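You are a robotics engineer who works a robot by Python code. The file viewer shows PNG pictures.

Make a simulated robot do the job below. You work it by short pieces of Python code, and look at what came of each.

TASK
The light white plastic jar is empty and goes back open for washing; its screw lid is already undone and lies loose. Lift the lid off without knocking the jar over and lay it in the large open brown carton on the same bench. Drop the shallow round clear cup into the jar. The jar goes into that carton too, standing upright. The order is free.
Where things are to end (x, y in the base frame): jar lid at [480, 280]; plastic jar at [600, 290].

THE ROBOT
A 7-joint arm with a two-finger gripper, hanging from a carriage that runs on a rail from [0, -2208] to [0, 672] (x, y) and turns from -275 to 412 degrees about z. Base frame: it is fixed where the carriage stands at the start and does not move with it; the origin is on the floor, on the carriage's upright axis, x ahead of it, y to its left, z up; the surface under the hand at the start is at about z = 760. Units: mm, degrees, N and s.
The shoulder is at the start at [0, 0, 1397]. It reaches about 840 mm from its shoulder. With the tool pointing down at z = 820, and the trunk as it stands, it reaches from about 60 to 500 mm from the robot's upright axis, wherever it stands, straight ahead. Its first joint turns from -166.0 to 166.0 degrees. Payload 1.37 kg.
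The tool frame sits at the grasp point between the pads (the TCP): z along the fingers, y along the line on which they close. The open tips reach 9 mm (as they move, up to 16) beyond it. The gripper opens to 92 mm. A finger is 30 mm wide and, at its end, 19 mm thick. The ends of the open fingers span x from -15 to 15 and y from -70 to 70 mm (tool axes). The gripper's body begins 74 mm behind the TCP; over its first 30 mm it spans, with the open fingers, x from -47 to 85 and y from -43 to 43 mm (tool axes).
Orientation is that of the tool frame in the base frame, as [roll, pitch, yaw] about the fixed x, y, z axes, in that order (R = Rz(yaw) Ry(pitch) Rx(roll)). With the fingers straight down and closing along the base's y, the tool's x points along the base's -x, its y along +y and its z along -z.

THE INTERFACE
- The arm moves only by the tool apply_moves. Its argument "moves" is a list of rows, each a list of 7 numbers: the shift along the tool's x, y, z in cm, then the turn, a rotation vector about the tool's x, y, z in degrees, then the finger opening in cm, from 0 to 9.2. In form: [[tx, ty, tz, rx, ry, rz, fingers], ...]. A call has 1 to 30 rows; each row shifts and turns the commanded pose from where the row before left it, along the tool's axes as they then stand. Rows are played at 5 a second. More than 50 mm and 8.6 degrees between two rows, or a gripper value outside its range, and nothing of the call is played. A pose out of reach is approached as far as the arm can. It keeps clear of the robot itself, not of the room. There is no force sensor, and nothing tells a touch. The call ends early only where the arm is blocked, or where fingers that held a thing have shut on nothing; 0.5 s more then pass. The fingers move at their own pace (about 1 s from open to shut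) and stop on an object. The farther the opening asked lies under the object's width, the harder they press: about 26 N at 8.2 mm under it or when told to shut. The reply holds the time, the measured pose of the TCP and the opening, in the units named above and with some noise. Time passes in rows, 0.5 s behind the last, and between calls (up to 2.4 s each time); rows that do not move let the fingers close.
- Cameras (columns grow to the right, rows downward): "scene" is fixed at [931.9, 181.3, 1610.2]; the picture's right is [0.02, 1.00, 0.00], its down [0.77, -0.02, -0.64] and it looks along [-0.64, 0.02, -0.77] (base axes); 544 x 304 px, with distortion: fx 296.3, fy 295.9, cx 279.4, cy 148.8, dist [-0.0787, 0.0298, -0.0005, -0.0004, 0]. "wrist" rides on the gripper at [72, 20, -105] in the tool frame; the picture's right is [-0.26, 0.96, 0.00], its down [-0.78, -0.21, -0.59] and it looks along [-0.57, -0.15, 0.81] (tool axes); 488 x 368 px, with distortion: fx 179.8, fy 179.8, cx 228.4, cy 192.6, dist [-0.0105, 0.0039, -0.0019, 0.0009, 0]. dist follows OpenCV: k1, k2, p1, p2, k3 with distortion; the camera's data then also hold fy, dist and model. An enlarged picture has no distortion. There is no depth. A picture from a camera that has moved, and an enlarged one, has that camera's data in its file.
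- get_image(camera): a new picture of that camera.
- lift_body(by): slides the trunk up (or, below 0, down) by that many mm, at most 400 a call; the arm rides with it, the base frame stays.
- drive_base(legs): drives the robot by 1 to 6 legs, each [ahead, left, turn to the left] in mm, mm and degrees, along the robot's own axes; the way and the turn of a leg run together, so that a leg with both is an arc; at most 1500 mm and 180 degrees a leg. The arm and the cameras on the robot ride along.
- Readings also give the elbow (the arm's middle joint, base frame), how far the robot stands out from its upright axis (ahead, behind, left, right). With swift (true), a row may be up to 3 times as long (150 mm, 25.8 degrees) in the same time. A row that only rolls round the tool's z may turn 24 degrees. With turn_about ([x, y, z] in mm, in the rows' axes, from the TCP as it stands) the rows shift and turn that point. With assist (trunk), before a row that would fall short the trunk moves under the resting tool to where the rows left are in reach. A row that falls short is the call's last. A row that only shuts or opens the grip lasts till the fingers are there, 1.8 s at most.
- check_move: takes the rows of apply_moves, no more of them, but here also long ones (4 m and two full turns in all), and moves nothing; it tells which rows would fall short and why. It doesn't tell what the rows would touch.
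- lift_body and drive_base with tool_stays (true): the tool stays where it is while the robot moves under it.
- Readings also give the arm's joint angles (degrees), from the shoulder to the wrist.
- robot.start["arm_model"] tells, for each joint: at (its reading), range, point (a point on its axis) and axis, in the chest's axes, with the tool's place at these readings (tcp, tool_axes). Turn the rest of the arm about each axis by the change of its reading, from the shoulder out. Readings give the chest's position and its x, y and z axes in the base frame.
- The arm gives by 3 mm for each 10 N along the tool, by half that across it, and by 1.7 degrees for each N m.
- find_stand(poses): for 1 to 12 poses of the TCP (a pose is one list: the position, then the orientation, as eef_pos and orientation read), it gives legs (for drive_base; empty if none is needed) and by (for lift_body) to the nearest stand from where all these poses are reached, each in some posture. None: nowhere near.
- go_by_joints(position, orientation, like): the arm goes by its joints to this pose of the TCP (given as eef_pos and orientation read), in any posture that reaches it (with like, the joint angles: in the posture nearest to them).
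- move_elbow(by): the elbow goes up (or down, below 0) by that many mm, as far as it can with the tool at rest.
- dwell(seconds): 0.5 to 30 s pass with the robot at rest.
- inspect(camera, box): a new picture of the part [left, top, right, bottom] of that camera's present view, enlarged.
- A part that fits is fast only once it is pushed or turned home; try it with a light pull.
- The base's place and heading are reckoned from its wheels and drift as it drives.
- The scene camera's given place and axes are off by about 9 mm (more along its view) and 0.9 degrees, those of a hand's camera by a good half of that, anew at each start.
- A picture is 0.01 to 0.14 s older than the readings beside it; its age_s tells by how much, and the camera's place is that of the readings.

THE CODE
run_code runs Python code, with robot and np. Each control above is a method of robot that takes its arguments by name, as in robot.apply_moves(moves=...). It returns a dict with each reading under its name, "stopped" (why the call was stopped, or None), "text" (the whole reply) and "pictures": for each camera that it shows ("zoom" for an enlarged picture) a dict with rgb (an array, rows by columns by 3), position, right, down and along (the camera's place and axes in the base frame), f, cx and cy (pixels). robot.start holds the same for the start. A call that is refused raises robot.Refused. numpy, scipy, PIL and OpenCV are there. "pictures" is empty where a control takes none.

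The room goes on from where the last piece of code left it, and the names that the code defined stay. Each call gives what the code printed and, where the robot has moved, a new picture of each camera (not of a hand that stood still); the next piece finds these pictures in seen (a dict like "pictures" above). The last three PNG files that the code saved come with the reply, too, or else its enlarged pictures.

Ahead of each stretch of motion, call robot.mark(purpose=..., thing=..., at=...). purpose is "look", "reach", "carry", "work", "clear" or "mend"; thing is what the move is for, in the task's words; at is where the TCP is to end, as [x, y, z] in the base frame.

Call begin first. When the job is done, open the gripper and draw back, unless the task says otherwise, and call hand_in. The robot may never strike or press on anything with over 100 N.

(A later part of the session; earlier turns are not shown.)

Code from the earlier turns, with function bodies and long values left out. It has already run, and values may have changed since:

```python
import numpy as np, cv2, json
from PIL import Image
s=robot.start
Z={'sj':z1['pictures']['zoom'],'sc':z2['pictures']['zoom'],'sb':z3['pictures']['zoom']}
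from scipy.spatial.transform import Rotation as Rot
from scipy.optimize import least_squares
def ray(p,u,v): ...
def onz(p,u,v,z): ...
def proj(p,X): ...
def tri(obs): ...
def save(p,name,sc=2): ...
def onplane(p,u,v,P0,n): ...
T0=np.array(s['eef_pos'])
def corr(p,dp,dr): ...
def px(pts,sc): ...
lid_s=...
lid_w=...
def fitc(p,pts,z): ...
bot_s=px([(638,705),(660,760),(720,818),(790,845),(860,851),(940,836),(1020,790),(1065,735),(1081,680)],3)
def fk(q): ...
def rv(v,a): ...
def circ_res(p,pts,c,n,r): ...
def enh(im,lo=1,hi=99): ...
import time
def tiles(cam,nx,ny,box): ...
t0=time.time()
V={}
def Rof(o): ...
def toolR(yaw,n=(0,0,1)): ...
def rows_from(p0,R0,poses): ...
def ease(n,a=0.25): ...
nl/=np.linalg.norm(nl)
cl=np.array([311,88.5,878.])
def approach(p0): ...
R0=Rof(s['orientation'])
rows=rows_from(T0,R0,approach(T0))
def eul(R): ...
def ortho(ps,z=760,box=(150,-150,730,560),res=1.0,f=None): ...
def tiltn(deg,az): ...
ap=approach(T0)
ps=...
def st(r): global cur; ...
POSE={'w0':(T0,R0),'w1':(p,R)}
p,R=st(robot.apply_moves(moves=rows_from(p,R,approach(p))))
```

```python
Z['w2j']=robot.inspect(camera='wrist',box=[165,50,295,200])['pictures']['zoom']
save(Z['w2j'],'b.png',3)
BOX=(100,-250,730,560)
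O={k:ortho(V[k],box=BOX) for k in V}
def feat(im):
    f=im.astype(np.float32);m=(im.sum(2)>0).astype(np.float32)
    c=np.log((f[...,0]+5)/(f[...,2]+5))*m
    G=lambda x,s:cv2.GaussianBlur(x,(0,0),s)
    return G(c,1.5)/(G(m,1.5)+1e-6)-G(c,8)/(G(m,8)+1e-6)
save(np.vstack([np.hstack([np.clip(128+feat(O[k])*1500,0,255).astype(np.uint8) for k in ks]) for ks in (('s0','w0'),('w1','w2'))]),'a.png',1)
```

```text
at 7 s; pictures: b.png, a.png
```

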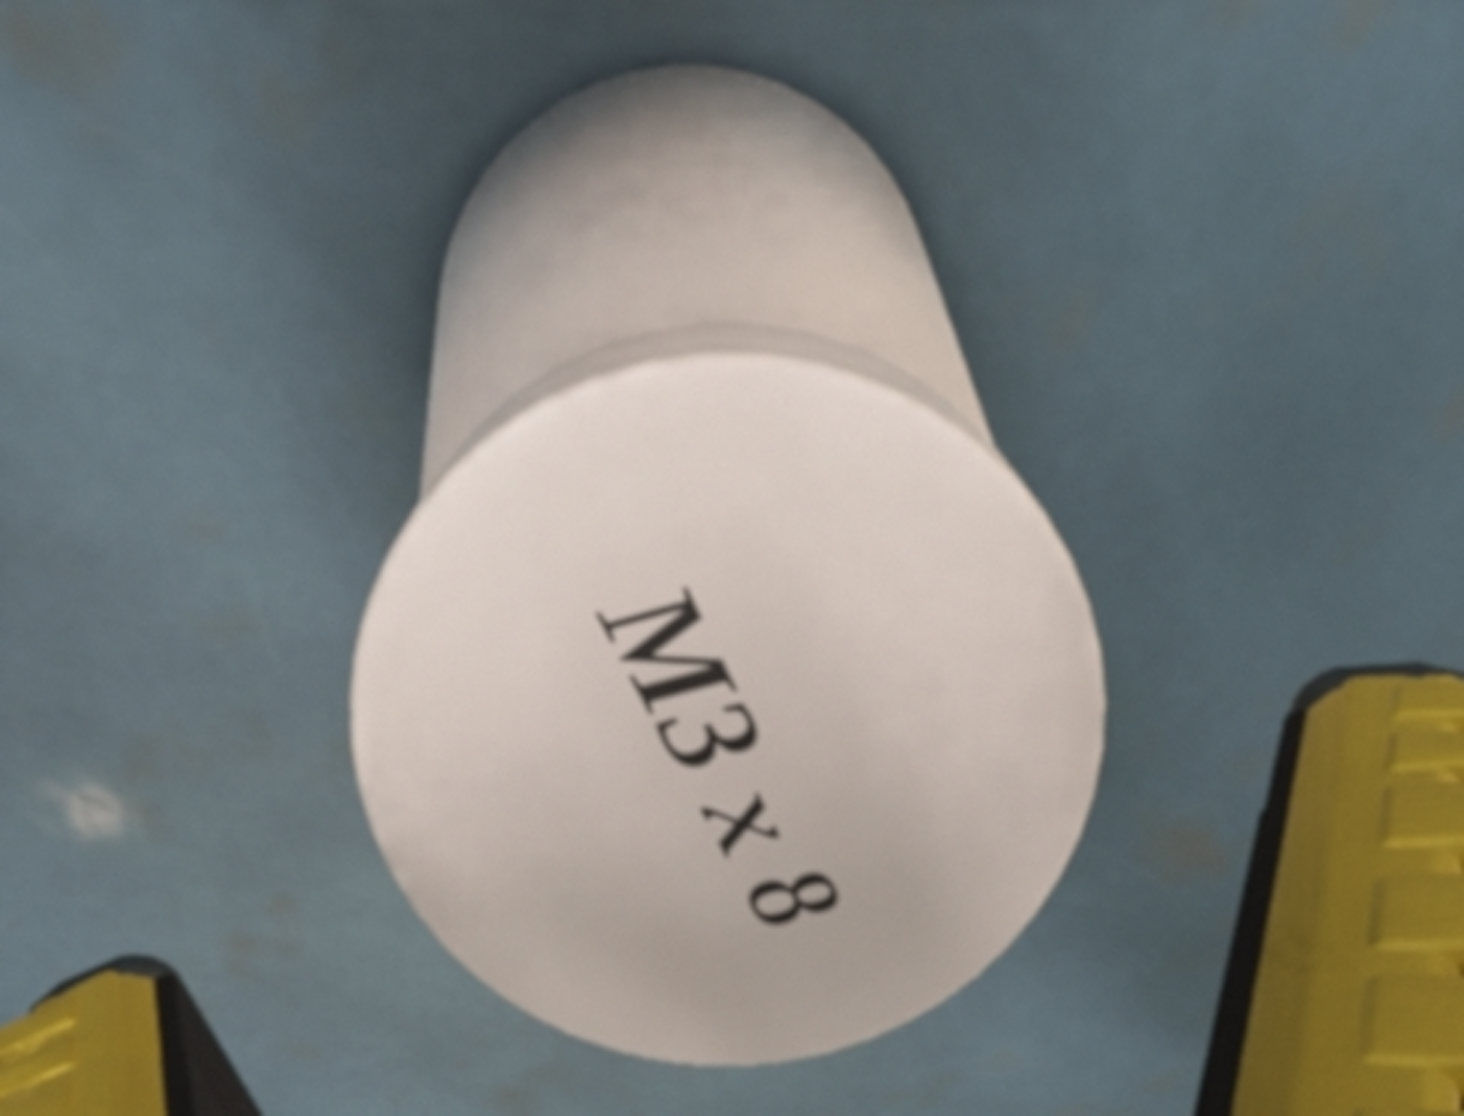

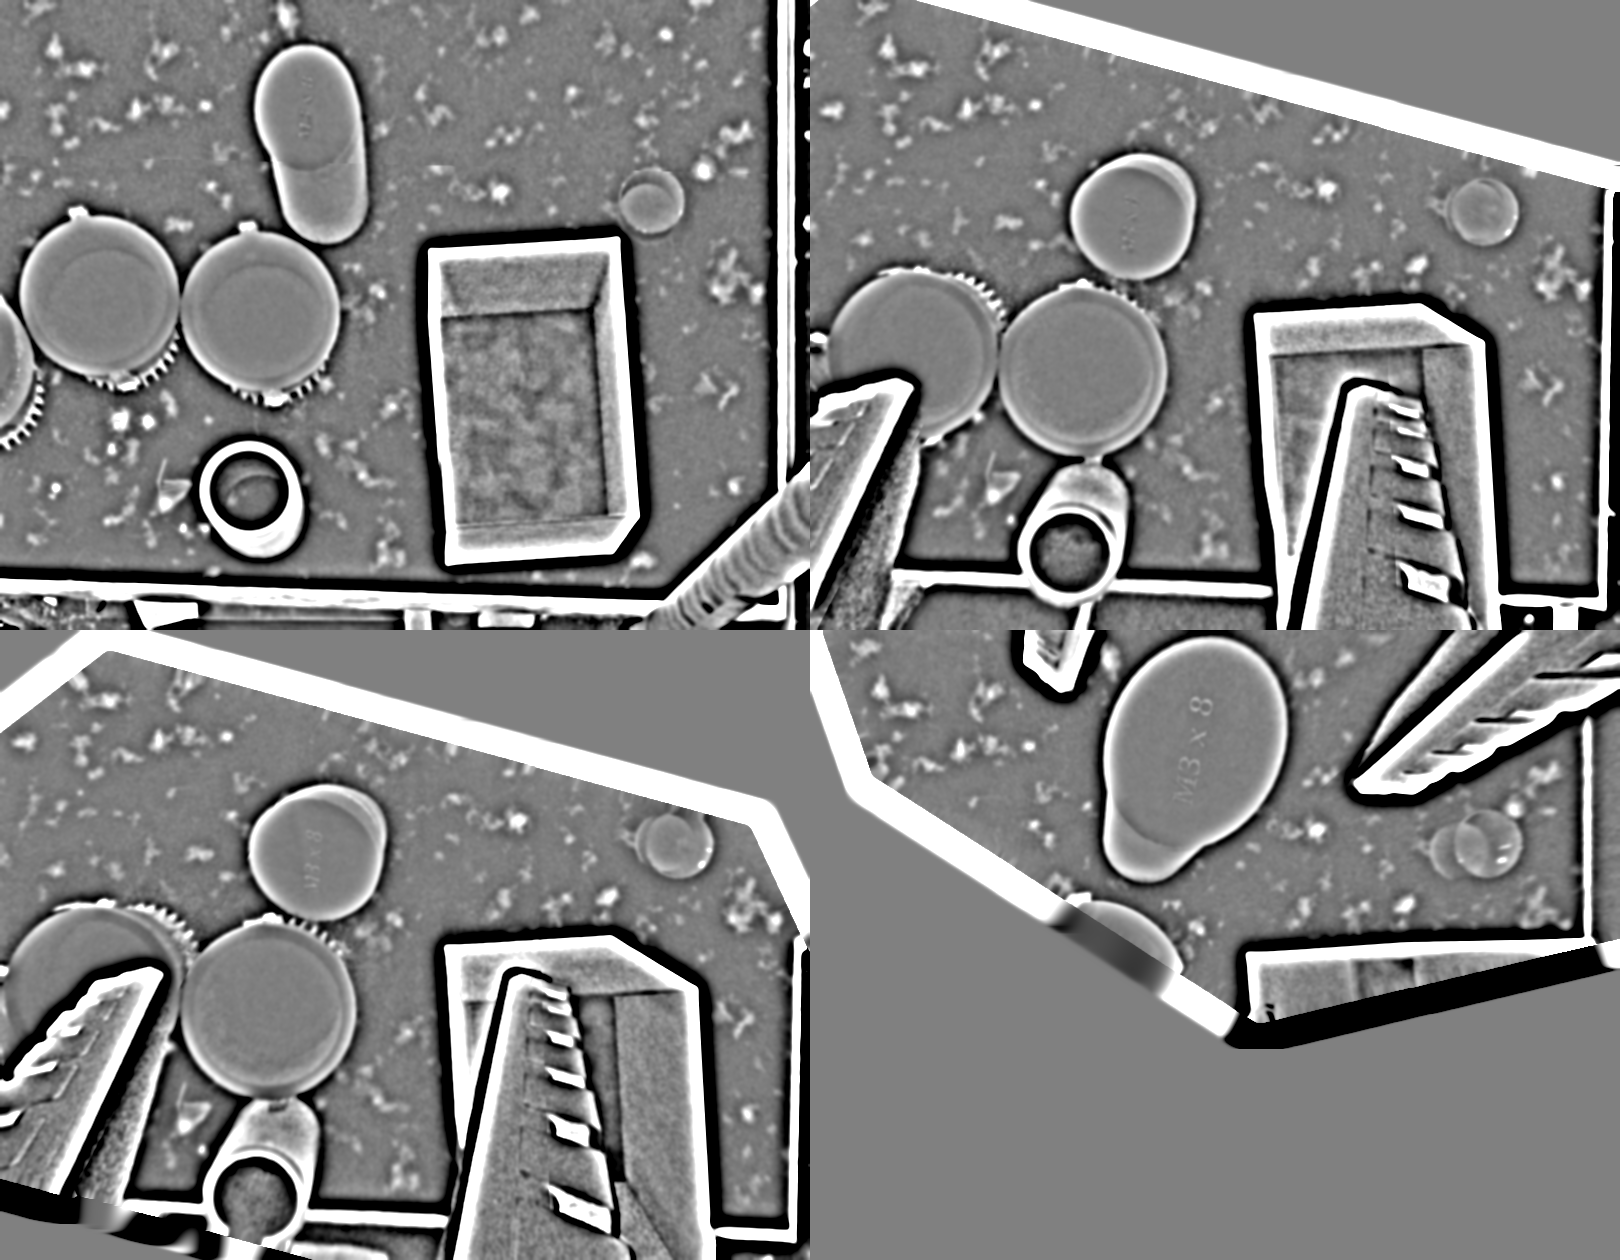

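```python
print([p['position'] for p in V['w2']],Z['w2j']['position'])
def valid(im,f):
    m=(im.sum(2)>0)&(np.abs(f)<0.13)&(im[...,2].astype(int)>im[...,0].astype(int)*0.98-2)
    return m
def match(ka,kb,rad=32,h=22):
    fa,fb=feat(O[ka]),feat(O[kb]);ma,mb=valid(O[ka],fa),valid(O[kb],fb);out=[]
    fa=np.clip(fa,-.08,.08);fb=np.clip(fb,-.08,.08)
    H,Wd=fa.shape
    for i in range(h,H-h,18):
        for j in range(h,Wd-h,18):
            if ma[i-h:i+h+1,j-h:j+h+1].mean()<0.985: continue
            t=fa[i-h:i+h+1,j-h:j+h+1]
            if t.std()<0.008: continue
            i0,j0=max(0,i-h-rad),max(0,j-h-rad)
            c=cv2.matchTemplate(fb[i0:i+h+rad+1,j0:j+h+rad+1],t,cv2.TM_CCOEFF_NORMED)
            a,b=np.unravel_index(c.argmax(),c.shape)
            if c[a,b]<0.8 or a in(0,c.shape[0]-1) or b in(0,c.shape[1]-1): continue
            ii,jj=i0+a+h,j0+b+h
            if mb[ii-h:ii+h+1,jj-h:jj+h+1].mean()<0.985: continue
            da=0.5*(c[a-1,b]-c[a+1,b])/(c[a-1,b]-2*c[a,b]+c[a+1,b]);db=0.5*(c[a,b-1]-c[a,b+1])/(c[a,b-1]-2*c[a,b]+c[a,b+1])
            out.append([BOX[0]+i,BOX[1]+j,760,BOX[0]+ii+da,BOX[1]+jj+db,760])
    return np.array(out)
M={(a,b):match(a,b) for a,b in [('s0','w0'),('s0','w1'),('s0','w2'),('w0','w1'),('w0','w2'),('w1','w2')]}
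print({k:len(v) for k,v in M.items()})
lid_w2=px([(730,352),(600,375),(490,436),(420,505),(372,590),(350,700),(368,830),(440,950),(560,1035),(730,1066),(880,1038),(1000,960),(1080,840),(1105,710),(1085,590),(1020,480),(930,402),(830,363)],3)
txt={'8':[('s0',Z['sj2'],(801,211)),('w0',Z['wj2'],(668,509)),('w2',Z['w2j'],(794,898))],'x':[('s0',Z['sj2'],(801,274)),('w0',Z['wj2'],(714,627)),('w2',Z['w2j'],(741,822))],
     'M1':[('s0',Z['sj2'],(798,432)),('w0',Z['wj2'],(809,891)),('w2',Z['w2j'],(599,613))],'M2':[('s0',Z['sj2'],(742,424)),('w0',Z['wj2'],(722,890)),('w2',Z['w2j'],(686,590))]}
def dcorr(k,a):
    if k[0]=='s': return a[0:3],a[3:6]
    Rt=POSE[k][1];i=WK.index(k);e=a[19+6*i:25+6*i]
    return Rt@a[6:9]+e[:3],Rt@a[9:12]+e[3:]
def cp(k,p,a=None): return corr(p,*dcorr(k,A if a is None else a))
def remap_pts(k,P,a):
    o=V[k][0]['position'];dp,dr=dcorr(k,a);d=Rot.from_rotvec(np.radians(dr)).apply(P-o);o=o+dp
    return (o+d*((a[12]-o[2])/d[:,2:3]))[:,:2]
WK=['w0','w1','w2']
def res(a):
    r=[a[0:3]/7,a[3:6]/0.6,a[6:9]/3.5,a[9:12]/0.4,[(a[12]-760)/4]]
    for i in range(len(WK)): r+=[a[19+6*i:22+6*i]/0.6,a[22+6*i:25+6*i]/0.12]
    for (ka,kb),m in M.items(): r.append(((remap_pts(ka,m[:,:3],a)-remap_pts(kb,m[:,3:],a))/0.8).ravel())
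    c=a[13:16];n=[a[16],a[17],1]
    for k,p,pts,sg in (('s0',Z['sj2'],lid_s,.6),('w0',Z['wj2'],lid_w,.3),('w2',Z['w2j'],lid_w2,.3)): r.append(circ_res(cp(k,p,a),pts,c,n,a[18])/sg)
    for o in txt.values():
        P=np.array([onplane(cp(k,p,a),*px(uv,3),c,n) for k,p,uv in o]);r.append(((P-P.mean(0))/0.2).ravel())
    return np.concatenate(r)
a0=np.zeros(19+18);a0[12]=760;a0[13:19]=[311,88,878,.32,-.1,44.5]
f=least_squares(res,a0,loss='soft_l1');f=least_squares(res,f.x,loss='cauchy',f_scale=2);A=f.x
sd=np.sqrt(np.diag(np.linalg.inv(f.jac.T@f.jac)))
print('scene',A[:6],'wrist',A[6:12],'table',A[12],'\nlid',A[13:19],A[16:18]*100,'\nsd',sd[:19],'\n',A[19:].reshape(-1,6),np.median(abs(f.fun)))
```

```text
[array([416.1,  35.2, 998.9]), array([416.1,  35.2, 998.9]), array([416.1,  35.2, 998.9]), array([416.1,  35.2, 998.9]), array([416.1,  35.2, 998.9]), array([416.1,  35.2, 998.9])] [416.1  35.2 998.9]
{('s0', 'w0'): 168, ('s0', 'w1'): 119, ('s0', 'w2'): 68, ('w0', 'w1'): 224, ('w0', 'w2'): 78, ('w1', 'w2'): 62}
scene [-575.9   -82.77 -499.5    -0.     -0.     -0.  ] wrist [-81.33 -41.61   0.17   0.    -0.    -0.  ] table 1109.5437984475845 
lid [ 355.16   98.38 1109.71    0.31   -0.1     0.06] [30.91 -9.6 ] 
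sd [3.94 0.77 4.86 0.6  0.6  0.6  0.88 0.47 3.5  0.4  0.4  0.4  4.27 0.75 0.4  3.88 2.87 3.95 0.3 ] 
 [[  0.45   0.2  -89.88   0.    -0.     0.  ]
 [ -0.45  -0.21  -0.    -0.     0.     0.  ]
 [ -0.     0.03  85.13  -0.     0.    -0.  ]] 0.002035647793476869
at 7 s; pictures: none, as the robot has not moved
```

```python
def hgt(k,a): return V[k][0]['position'][2]+dcorr(k,a)[0][2]-a[12]
def res(a):
    r=[a[0:3]/7,a[3:6]/0.6,a[6:9]/3.5,a[9:12]/0.4,[(a[12]-760)/4]]
    for i in range(len(WK)): r+=[a[19+6*i:22+6*i]/0.6,a[22+6*i:25+6*i]/0.12]
    for (ka,kb),m in M.items():
        sc=hgt(kb,a)/(V[kb][0]['position'][2]-760)
        r.append(((remap_pts(ka,m[:,:3],a)-remap_pts(kb,m[:,3:],a))/0.8/sc).ravel())
    c=a[13:16];n=[a[16],a[17],1];sc=a[18]/44.5
    for k,p,pts,sg in (('s0',Z['sj2'],lid_s,.6),('w0',Z['wj2'],lid_w,.3),('w2',Z['w2j'],lid_w2,.3)): r.append(circ_res(cp(k,p,a),pts,c,n,a[18])/sg/sc)
    for o in txt.values():
        P=np.array([onplane(cp(k,p,a),*px(uv,3),c,n) for k,p,uv in o]);r.append(((P-P.mean(0))/0.2/sc).ravel())
    return np.concatenate(r)
f=least_squares(res,a0,loss='soft_l1');A=f.x
for k,m in M.items():
    e=np.linalg.norm(remap_pts(k[0],m[:,:3],A)-remap_pts(k[1],m[:,3:],A),axis=1);M[k]=m[e<2];print(k,len(M[k]),np.median(e))
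f=least_squares(res,A);A=f.x
sd=np.sqrt(np.diag(np.linalg.inv(f.jac.T@f.jac)))
print('scene',A[:6],'wrist',A[6:12],'table',A[12],'\nlid',A[13:19],A[16:18]*100,'\nsd',sd[:19],'\n',A[19:].reshape(-1,6),np.median(abs(f.fun)),abs(f.fun[-90:]).max())
```

```text
('s0', 'w0') 159 0.2540134189831066
('s0', 'w1') 112 0.279793139577242
('s0', 'w2') 64 0.3205939413317014
('w0', 'w1') 210 0.2302605820671601
('w0', 'w2') 70 0.2965483376291307
('w1', 'w2') 57 0.2354540355325877
scene [ 0.74 -1.53 -2.33  0.99 -0.06 -0.12] wrist [-2.06 -1.45 -0.51  0.28 -0.48 -0.44] table 759.5568517486805 
lid [316.62  86.59 880.26   0.31  -0.11  44.41] [ 30.94 -10.84] 
sd [2.48 2.63 3.39 0.03 0.04 0.25 0.67 0.54 2.47 0.07 0.07 0.25 2.71 0.57 0.43 2.54 0.   0.01 0.19] 
 [[ 0.4   0.2   0.02  0.1  -0.05 -0.01]
 [-0.36 -0.22  0.1  -0.03 -0.04  0.07]
 [-0.04  0.03 -0.09  0.06 -0.07 -0.05]] 0.17227385471215909 2.2446245892930516
at 7 s; pictures: none, as the robot has not moved
```

```python
def cs(p): return corr(p,A[0:3],A[3:6])
OFF=np.zeros(3)
def cw(p,R=None):
    R=Rof(cur['orientation']) if R is None else R
    return corr(p,R@A[6:9]+OFF,R@A[9:12])
def circle(c,n,r,N=90):
    Rr=toolR(0,n);t=np.linspace(0,2*np.pi,N);return np.array(c)+r*(np.outer(np.cos(t),Rr[:,0])+np.outer(np.sin(t),Rr[:,1]))
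def over(p,sets,name,sc=3,e=False):
    im=cv2.resize(np.ascontiguousarray(enh(p['rgb']) if e else p['rgb']),None,fx=sc,fy=sc,interpolation=cv2.INTER_CUBIC)
    cols=[(255,0,0),(0,255,0),(0,0,255),(255,0,255),(255,160,0),(0,255,255)]
    for i,X in enumerate(sets):
        for u,v in (proj(p,X)+0.5)*sc-0.5:
            if abs(u)<5000 and abs(v)<5000: cv2.circle(im,(int(round(u)),int(round(v))),2,cols[i%6],-1)
    Image.fromarray(im).save(name)
cl=A[13:16].copy();nl=np.array([A[16],A[17],1]);nl/=np.linalg.norm(nl)
Z['sg2']=robot.inspect(camera='scene',box=[205,112,280,162])['pictures']['zoom']
p,R=POSE['w2']
tip=np.array([p+R@[0,y,9] for y in np.arange(-70,71,5)])
over(cs(Z['sg2']),[circle(cl,nl,44.4),tip],'a.png')
sk=px([(492,190),(560,152),(630,135),(700,132),(780,143),(860,175),(940,225),(1000,275)],3)
for h in (13,15,17,19): print(h,circ_res(cp('w0',Z['wj2']),sk,cl-h*nl,nl,44.4))
sk2=px([(730,322),(620,340),(520,398),(850,345),(930,392)],3)
for h in (13,15,17,19): print(h,circ_res(cp('w2',Z['w2j']),sk2,cl-h*nl,nl,44.4))
bot_w2=px([(443,265),(470,195),(530,120),(600,80),(690,63),(780,80),(850,122),(900,185)],3)
print(fitc(cs(Z['sj2']),bot_s,761),fitc(cp('w2',Z['w2j']),bot_w2,761))
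for nm,k,uv in [('Ltip','wl',(520,92)),('Lout','wl',(366,145)),('Lend','wl',(495,76)),('Rtip','wr',(383,78)),('Rout','wr',(556,60)),('Rend','wr',(420,48))]:
    print(nm,[R0.T@(onplane(cw(Z[k],R0),*px(uv,2),T0-[dx,0,0],[1,0,0])-T0) for dx in (8,11,14)])
```

```text
13 [1.52 2.23 2.46 2.58 2.7  2.38 2.06 2.03]
15 [1.05 1.66 1.81 1.88 1.98 1.64 1.36 1.38]
17 [0.59 1.09 1.17 1.19 1.25 0.91 0.66 0.74]
19 [ 0.14  0.53  0.53  0.5   0.52  0.18 -0.04  0.1 ]
13 [ 0.95  0.72 -0.17  0.74  0.13]
15 [ 0.67  0.46 -0.35  0.5  -0.04]
17 [ 0.39  0.2  -0.53  0.27 -0.2 ]
19 [ 0.11 -0.05 -0.71  0.03 -0.36]
(array([306.2 ,  90.31,  42.91]), np.float64(0.22)) (array([305.77,  90.22,  43.65]), np.float64(0.12))
Ltip [array([  7.9 , -60.  ,  15.75]), array([ 10.9 , -56.18,   9.78]), array([ 13.91, -52.36,   3.82])]
Lout [array([  7.86, -82.19,  10.62]), array([ 10.87, -77.28,   4.91]), array([ 13.87, -72.37,  -0.8 ])]
Lend [array([  7.88, -66.67,  22.69]), array([ 10.89, -62.52,  16.39]), array([ 13.9 , -58.38,  10.08])]
Rtip [array([ 8.1 , 57.3 , 16.94]), array([11.1 , 55.36, 10.92]), array([14.09, 53.41,  4.9 ])]
Rout [array([ 8.13, 77.  , 10.6 ]), array([11.13, 74.09,  4.89]), array([14.12, 71.17, -0.82])]
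Rend [array([ 8.11, 64.59, 23.53]), array([11.11, 62.29, 17.19]), array([14.1 , 59.98, 10.84])]
at 7 s; pictures: a.png
```

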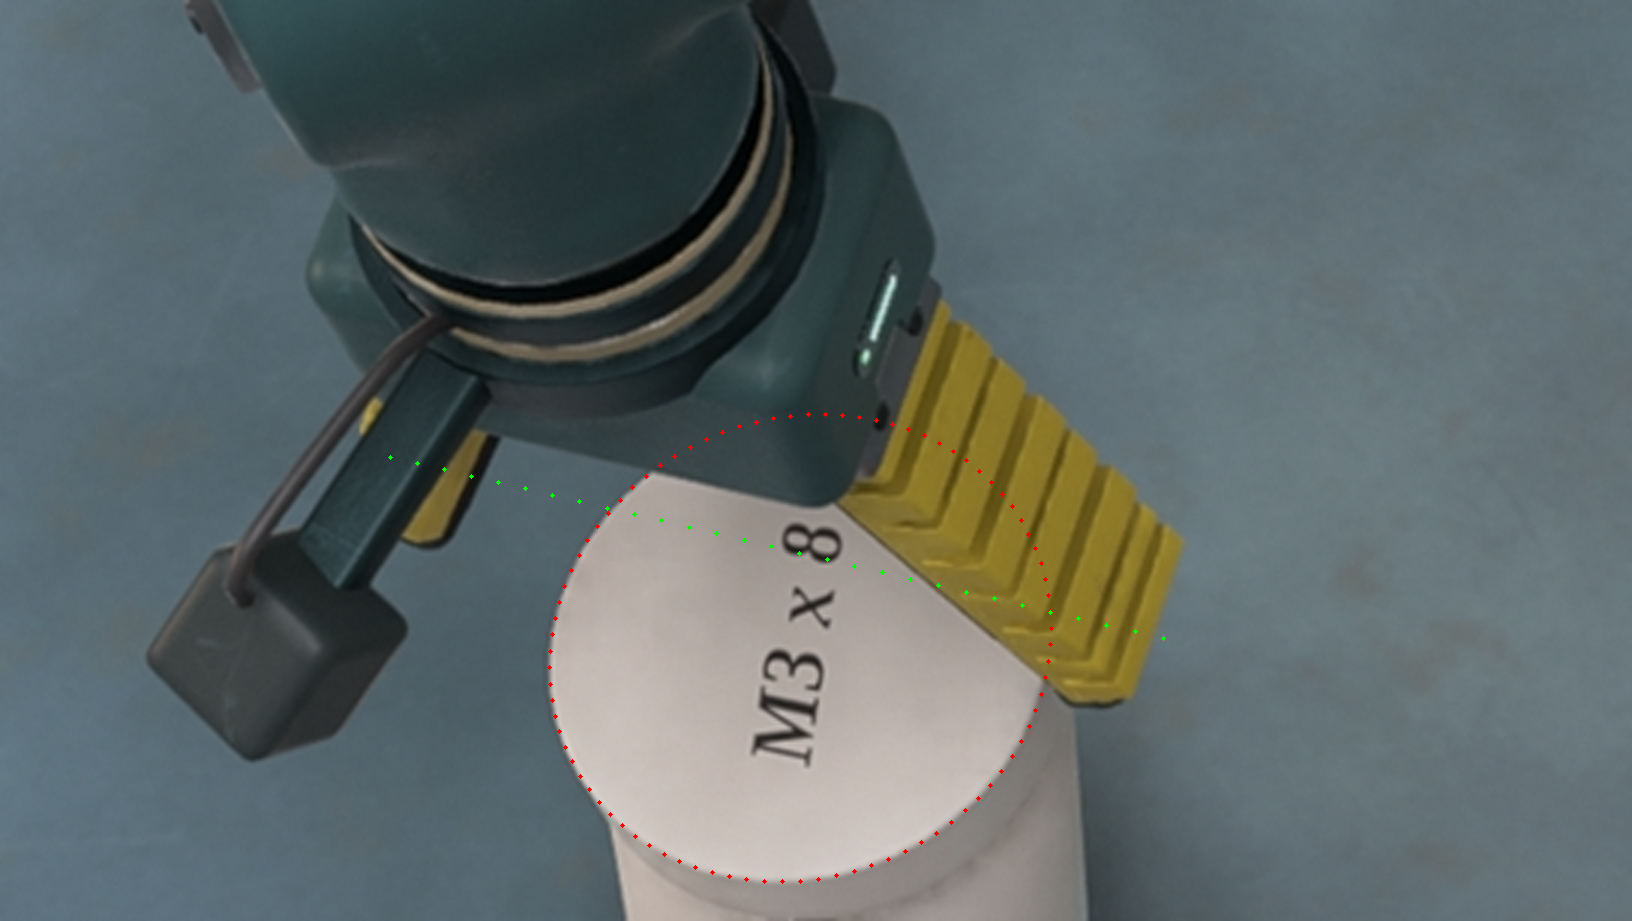

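```python
from scipy.spatial.transform import Slerp
def seg(p0,R0,p1,R1,n,g0,g1=None,a=0.25):
    g1=g0 if g1 is None else g1;sl=Slerp([0,1],Rot.from_matrix([R0,R1]))
    return [(np.array(p0)+(np.array(p1)-p0)*u,sl(min(u,1)).as_matrix(),g0+(g1-g0)*u) for u in ease(n,a)]
Rl=toolR(-19,nl);pl=cl-7*nl
print(pl)
p,R=st(robot.apply_moves(moves=rows_from(p,R,seg(p,R,cl+18*nl,Rl,3,92,a=0.01)+seg(cl+18*nl,Rl,pl,Rl,4,92,a=0.01))))
print('lid centre in tool',R.T@(cl-p))
z=robot.inspect(camera='wrist',box=[120,70,340,240])['pictures']['zoom']
over(cw(z),[circle(cl,nl,44.4)],'a.png',2)
e=R.T@(cl-p)
if cur['stopped'] is None and abs(e[1])<1.3 and abs(e[0])<2 and -9.5<e[2]<-5:
    p,R=st(robot.apply_moves(moves=[[0,0,0,0,0,0,7.9]]))
    z=robot.inspect(camera='wrist',box=[120,70,340,240])['pictures']['zoom']
    over(cw(z),[circle(cl,nl,44.4)],'b.png',2)
```

```text
[314.56  87.31 873.61]
stopped None | pos [315.7, 87.0, 877.5] ori [179.7, 18.1, -19.1] gap 91.9 q [-18.6, -23.5, 81.0, 37.4, 11.4, -109.2, -140.0] chest [0.0, -1.0, 1307.9] elbow [83.3, 27.2, 1109.0] t 8.6
lid centre in tool [ 0.1   0.1  -2.93]
at 9 s; pictures: scene, wrist, a.png
```

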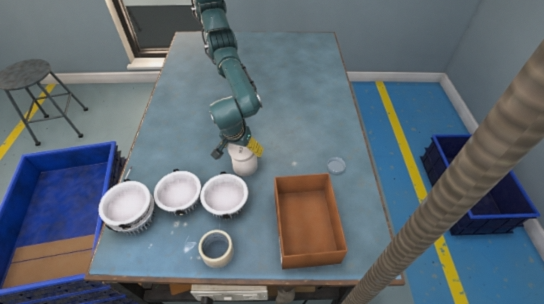

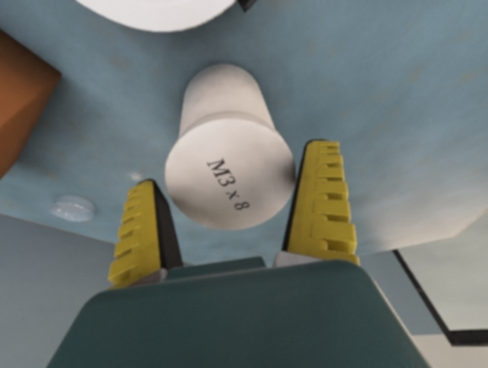

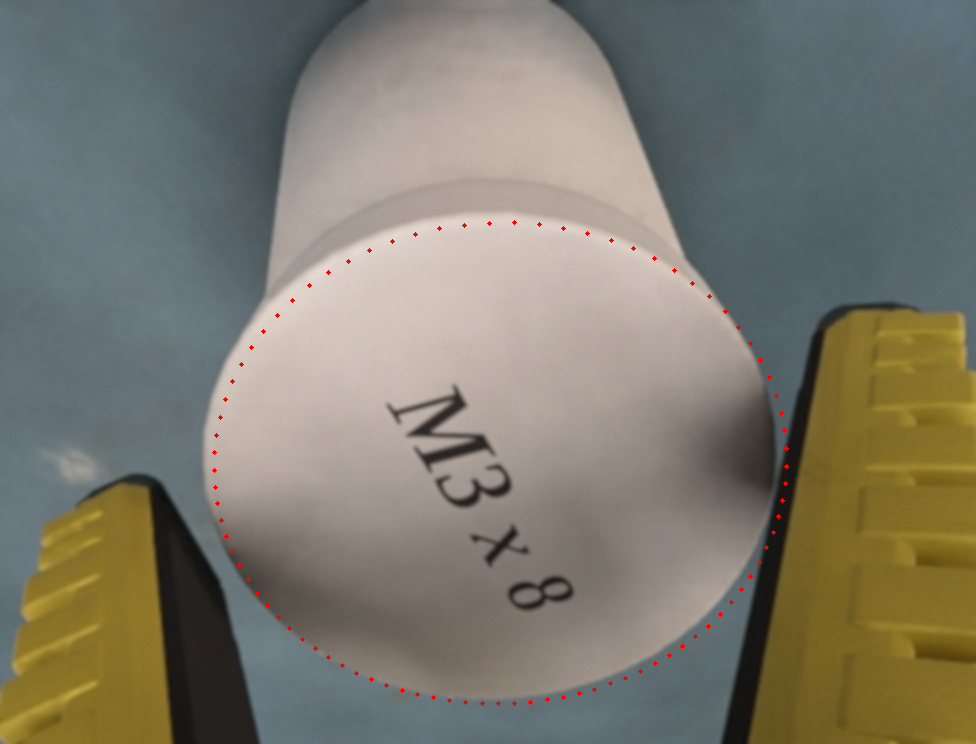

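```python
Z['w3j']=z
V['w3']=tiles('wrist',3,2,[0,0,487,245]);POSE['w3']=(p,R)
print(z['position'],V['w3'][0]['position'],seen['wrist']['position'],p+R@[72,20,-105], POSE['w2'][1].T@(V['w2'][0]['position']-POSE['w2'][0]))
O['w3']=ortho(V['w3'],box=BOX)
def locate(k,refs=('s0','w0','w1','w2')):
    ms=[(kr,match(kr,k)) for kr in refs];ms=[(kr,m) for kr,m in ms if len(m)]
    T=np.vstack([remap_pts(kr,m[:,:3],A) for kr,m in ms]);P=np.vstack([m[:,3:] for kr,m in ms]);Rt=POSE[k][1];o0=V[k][0]['position']
    def rs(e):
        d=Rot.from_rotvec(np.radians(Rt@A[9:12]+e[3:])).apply(P-o0);o=o0+Rt@A[6:9]+e[:3]
        return ((o+d*((A[12]-o[2])/d[:,2:3]))[:,:2]-T).ravel()
    f=least_squares(rs,np.zeros(6),loss='soft_l1',f_scale=.5);f=least_squares(rs,f.x,loss='cauchy',f_scale=.5)
    print('locate',k,len(T),f.x,np.median(abs(f.fun)));return lambda q:corr(q,Rt@A[6:9]+f.x[:3]+(o0-q['position']),Rt@A[9:12]+f.x[3:])
c3=locate('w3')
lid_w3=px([(500,212),(400,226),(320,260),(265,305),(220,375),(203,455),(218,540),(280,625),(380,680),(490,699),(600,683),(700,625),(760,540),(776,455),(760,375),(715,305),(650,255),(580,223)],2)
fl=least_squares(lambda a:circ_res(cw(z),lid_w3,a[:3],[a[3],a[4],1],44.4),[*cl,.31,-.11]);print(fl.x,R.T@(fl.x[:3]-p),abs(fl.fun).max())
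fl=least_squares(lambda a:circ_res(c3(z),lid_w3,a[:3],[a[3],a[4],1],44.4),[*cl,.31,-.11]);print(fl.x,abs(fl.fun).max())
zs=robot.inspect(camera='scene',box=[220,130,266,180])['pictures']['zoom']
over(cs(zs),[circle(cl,nl,44.4),circle([306.2,90.3,761],[0,0,1],42.9)],'a.png')
save(enh(robot.inspect(camera='wrist',box=[265,135,335,215])['pictures']['zoom']['rgb']),'b.png',2)
save(enh(robot.inspect(camera='wrist',box=[135,165,205,245])['pictures']['zoom']['rgb']),'c.png',2)
```

```text
[405.3  38.  954.6] [405.3  38.  954.6] [405.3  38.  954.6] [404.86  35.54 955.03] [  71.41   18.54 -106.05]
locate w3 246 [-1.93 -0.76 -0.03 -0.05  0.05  0.07] 0.16753619919136398
[318.4   87.41 879.83   0.32  -0.1 ] [ 1.57 -1.25 -2.97] 0.36177095122523184
[316.36  86.48 879.84   0.32  -0.1 ] 0.36177100606642654
at 9 s; pictures: a.png, b.png, c.png
```

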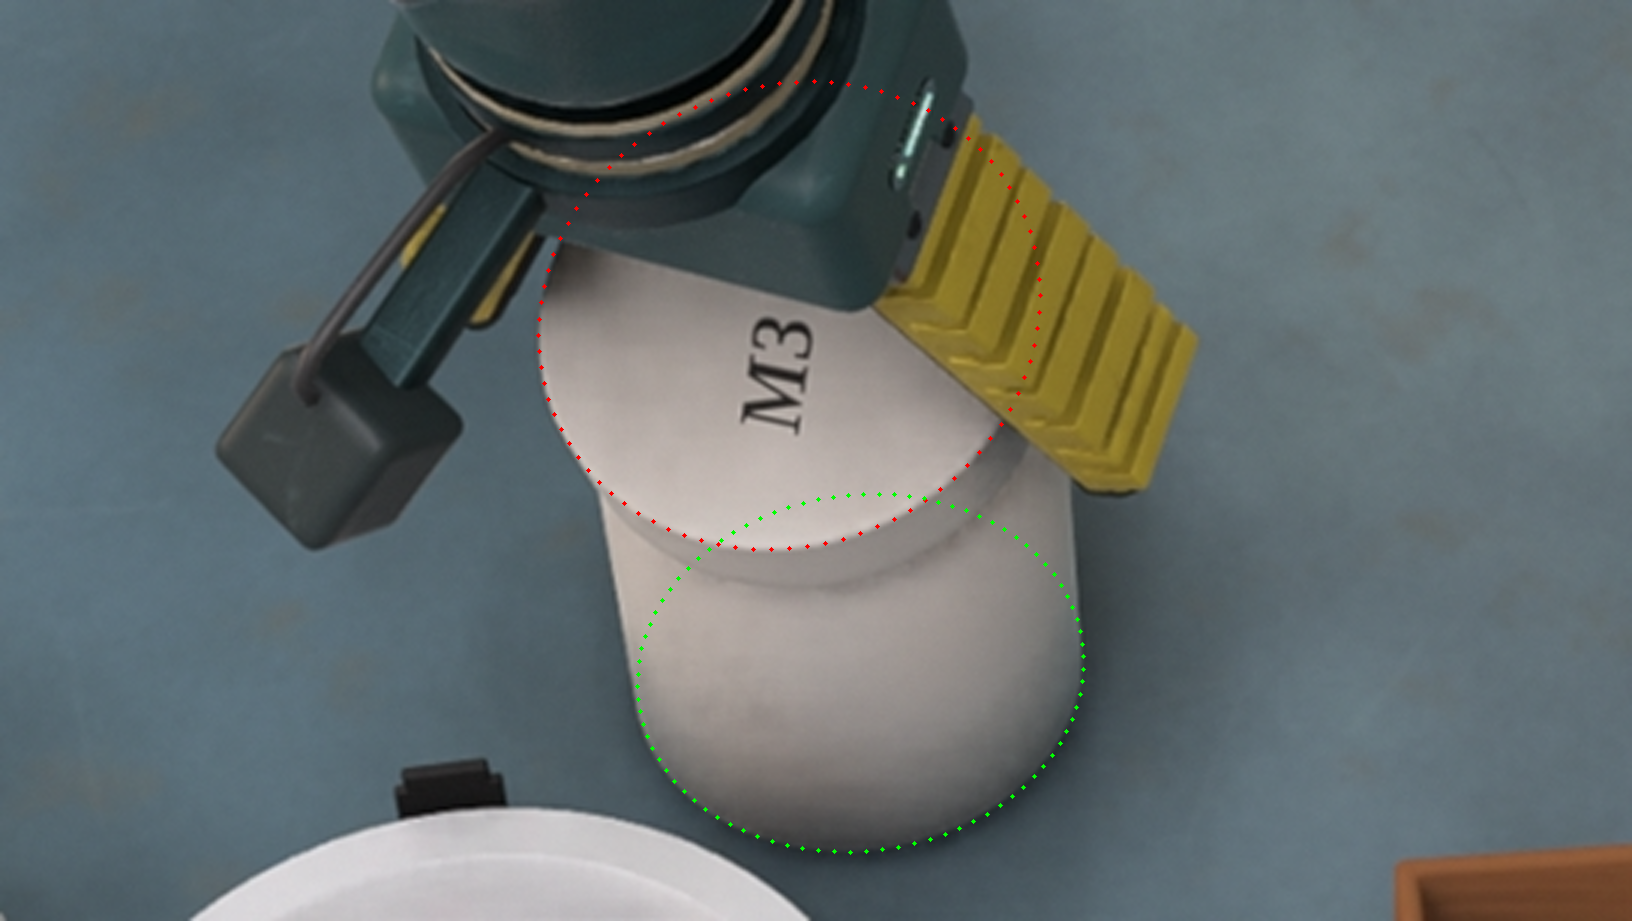

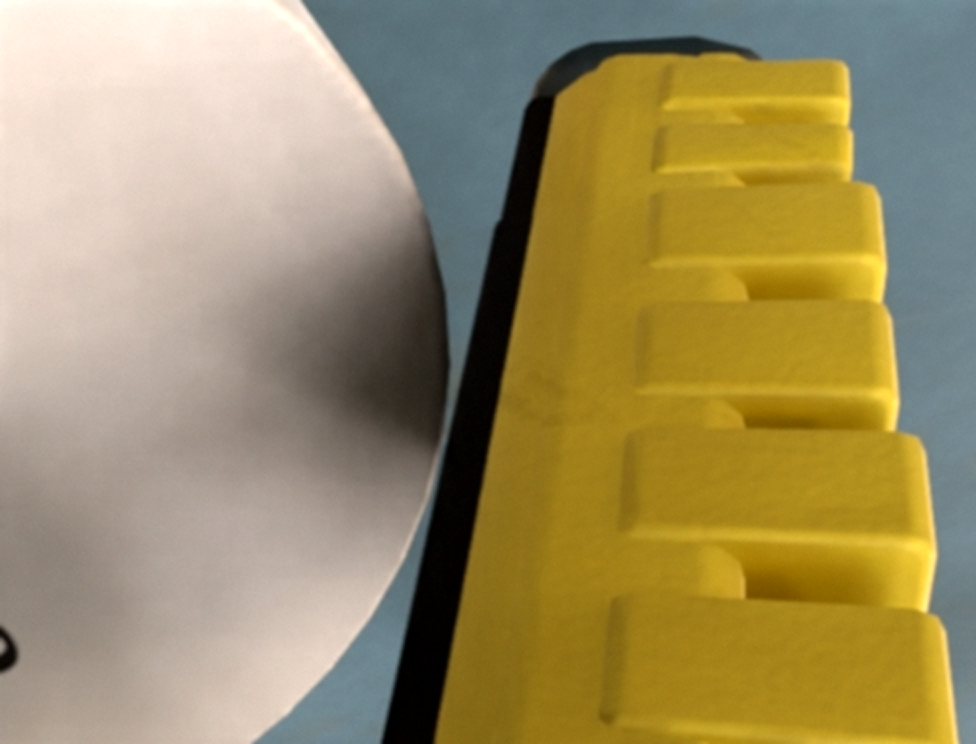

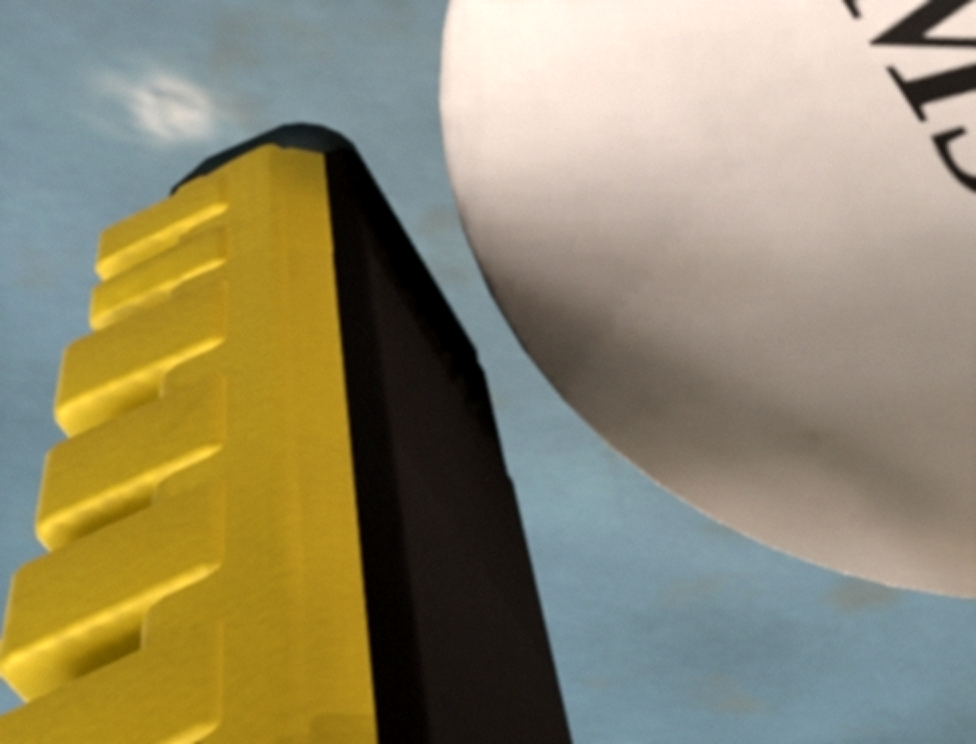

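```python
p,R=st(robot.apply_moves(moves=[[0,0,0.35,0,0,0,9.2],[0,0,0,0,0,0,9.2],[0,0,0,0,0,0,7.9]]))
z=robot.inspect(camera='wrist',box=[120,70,340,240])['pictures']['zoom']
save(z,'a.png',2)
zs=robot.inspect(camera='scene',box=[220,130,266,180])['pictures']['zoom']
over(cs(zs),[circle(cl,nl,44.4),circle([306.2,90.3,761],[0,0,1],42.9)],'b.png',2)
```

```text
stopped None | pos [314.0, 88.6, 872.8] ori [179.6, 18.2, -19.1] gap 88.7 q [-18.8, -23.6, 80.6, 37.2, 11.4, -108.6, -139.9] chest [0.0, -1.0, 1307.9] elbow [83.5, 29.1, 1114.3] t 9.6
at 10 s; pictures: scene, wrist, a.png, b.png
```

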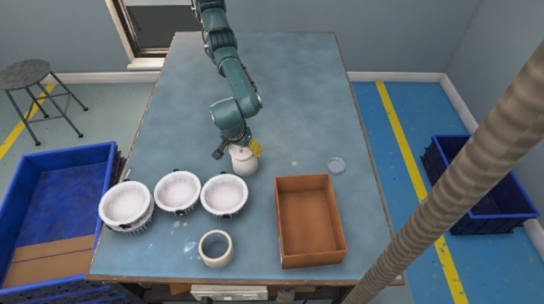

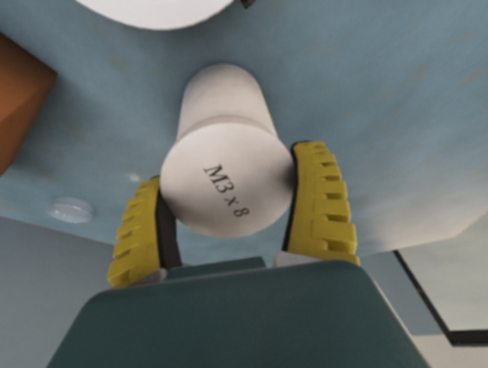

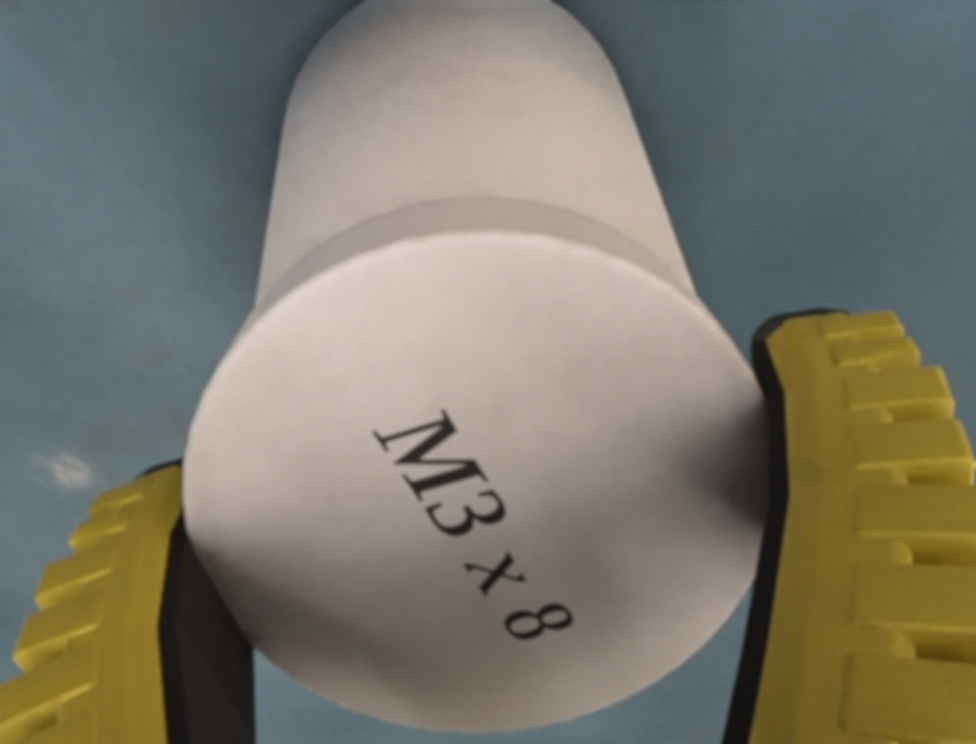

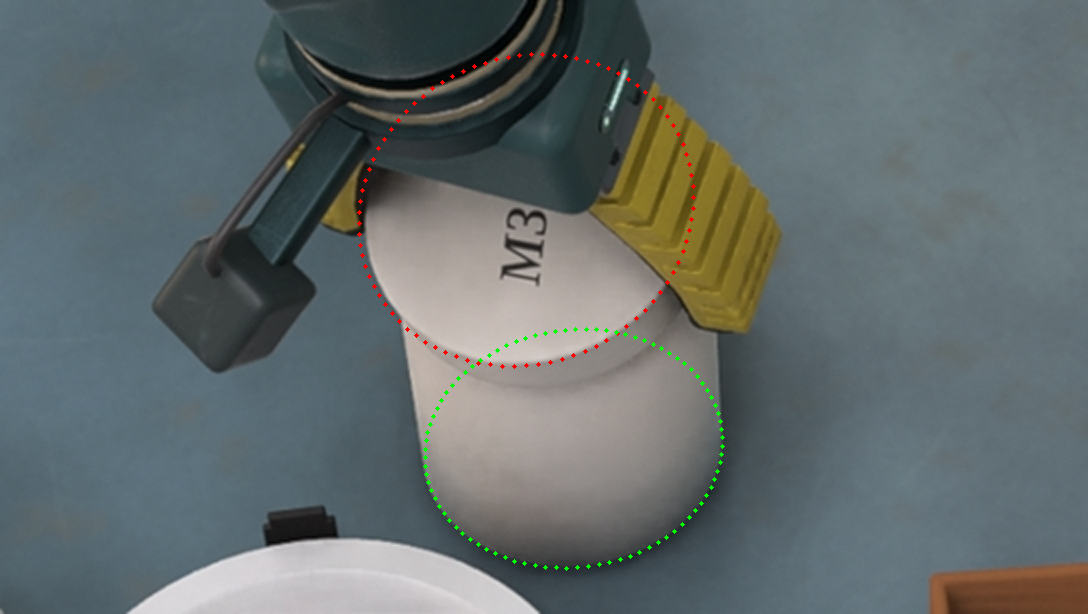

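```python
robot.mark(purpose='carry',thing='jar lid',at=[480,280,777])
d=nl*0.5+np.array([0,0,.5]);p1=p+24*d;p2=np.array([335,89,918.])
ps=[(p+d*k,R,79) for k in (3,8,15,24)]+seg(p1,R,p2,toolR(-14),4,79,a=0.01)
p,R=st(robot.apply_moves(moves=rows_from(p,R,ps)))
Z['w4']=z=robot.inspect(camera='wrist',box=[120,70,340,240])['pictures']['zoom'];POSE['w4']=(p,R)
save(z,'a.png',2)
zs=robot.inspect(camera='scene',box=[220,130,266,180])['pictures']['zoom']
over(cs(zs),[circle([306.2,90.3,761],[0,0,1],42.9)],'b.png',2)
Z['sb2']=robot.inspect(camera='scene',box=[260,170,360,272])['pictures']['zoom'];save(Z['sb2'],'c.png',3)
```

```text
stopped None | pos [334.6, 87.2, 917.3] ori [-180.0, -0.2, -14.2] gap 88.7 q [-24.8, -37.3, 88.3, 52.0, 0.0, -102.8, -141.0] chest [-0.1, 0.9, 1303.4] elbow [42.1, 19.9, 1108.1] t 11.8
at 12 s; pictures: scene, wrist, a.png, b.png, c.png
```

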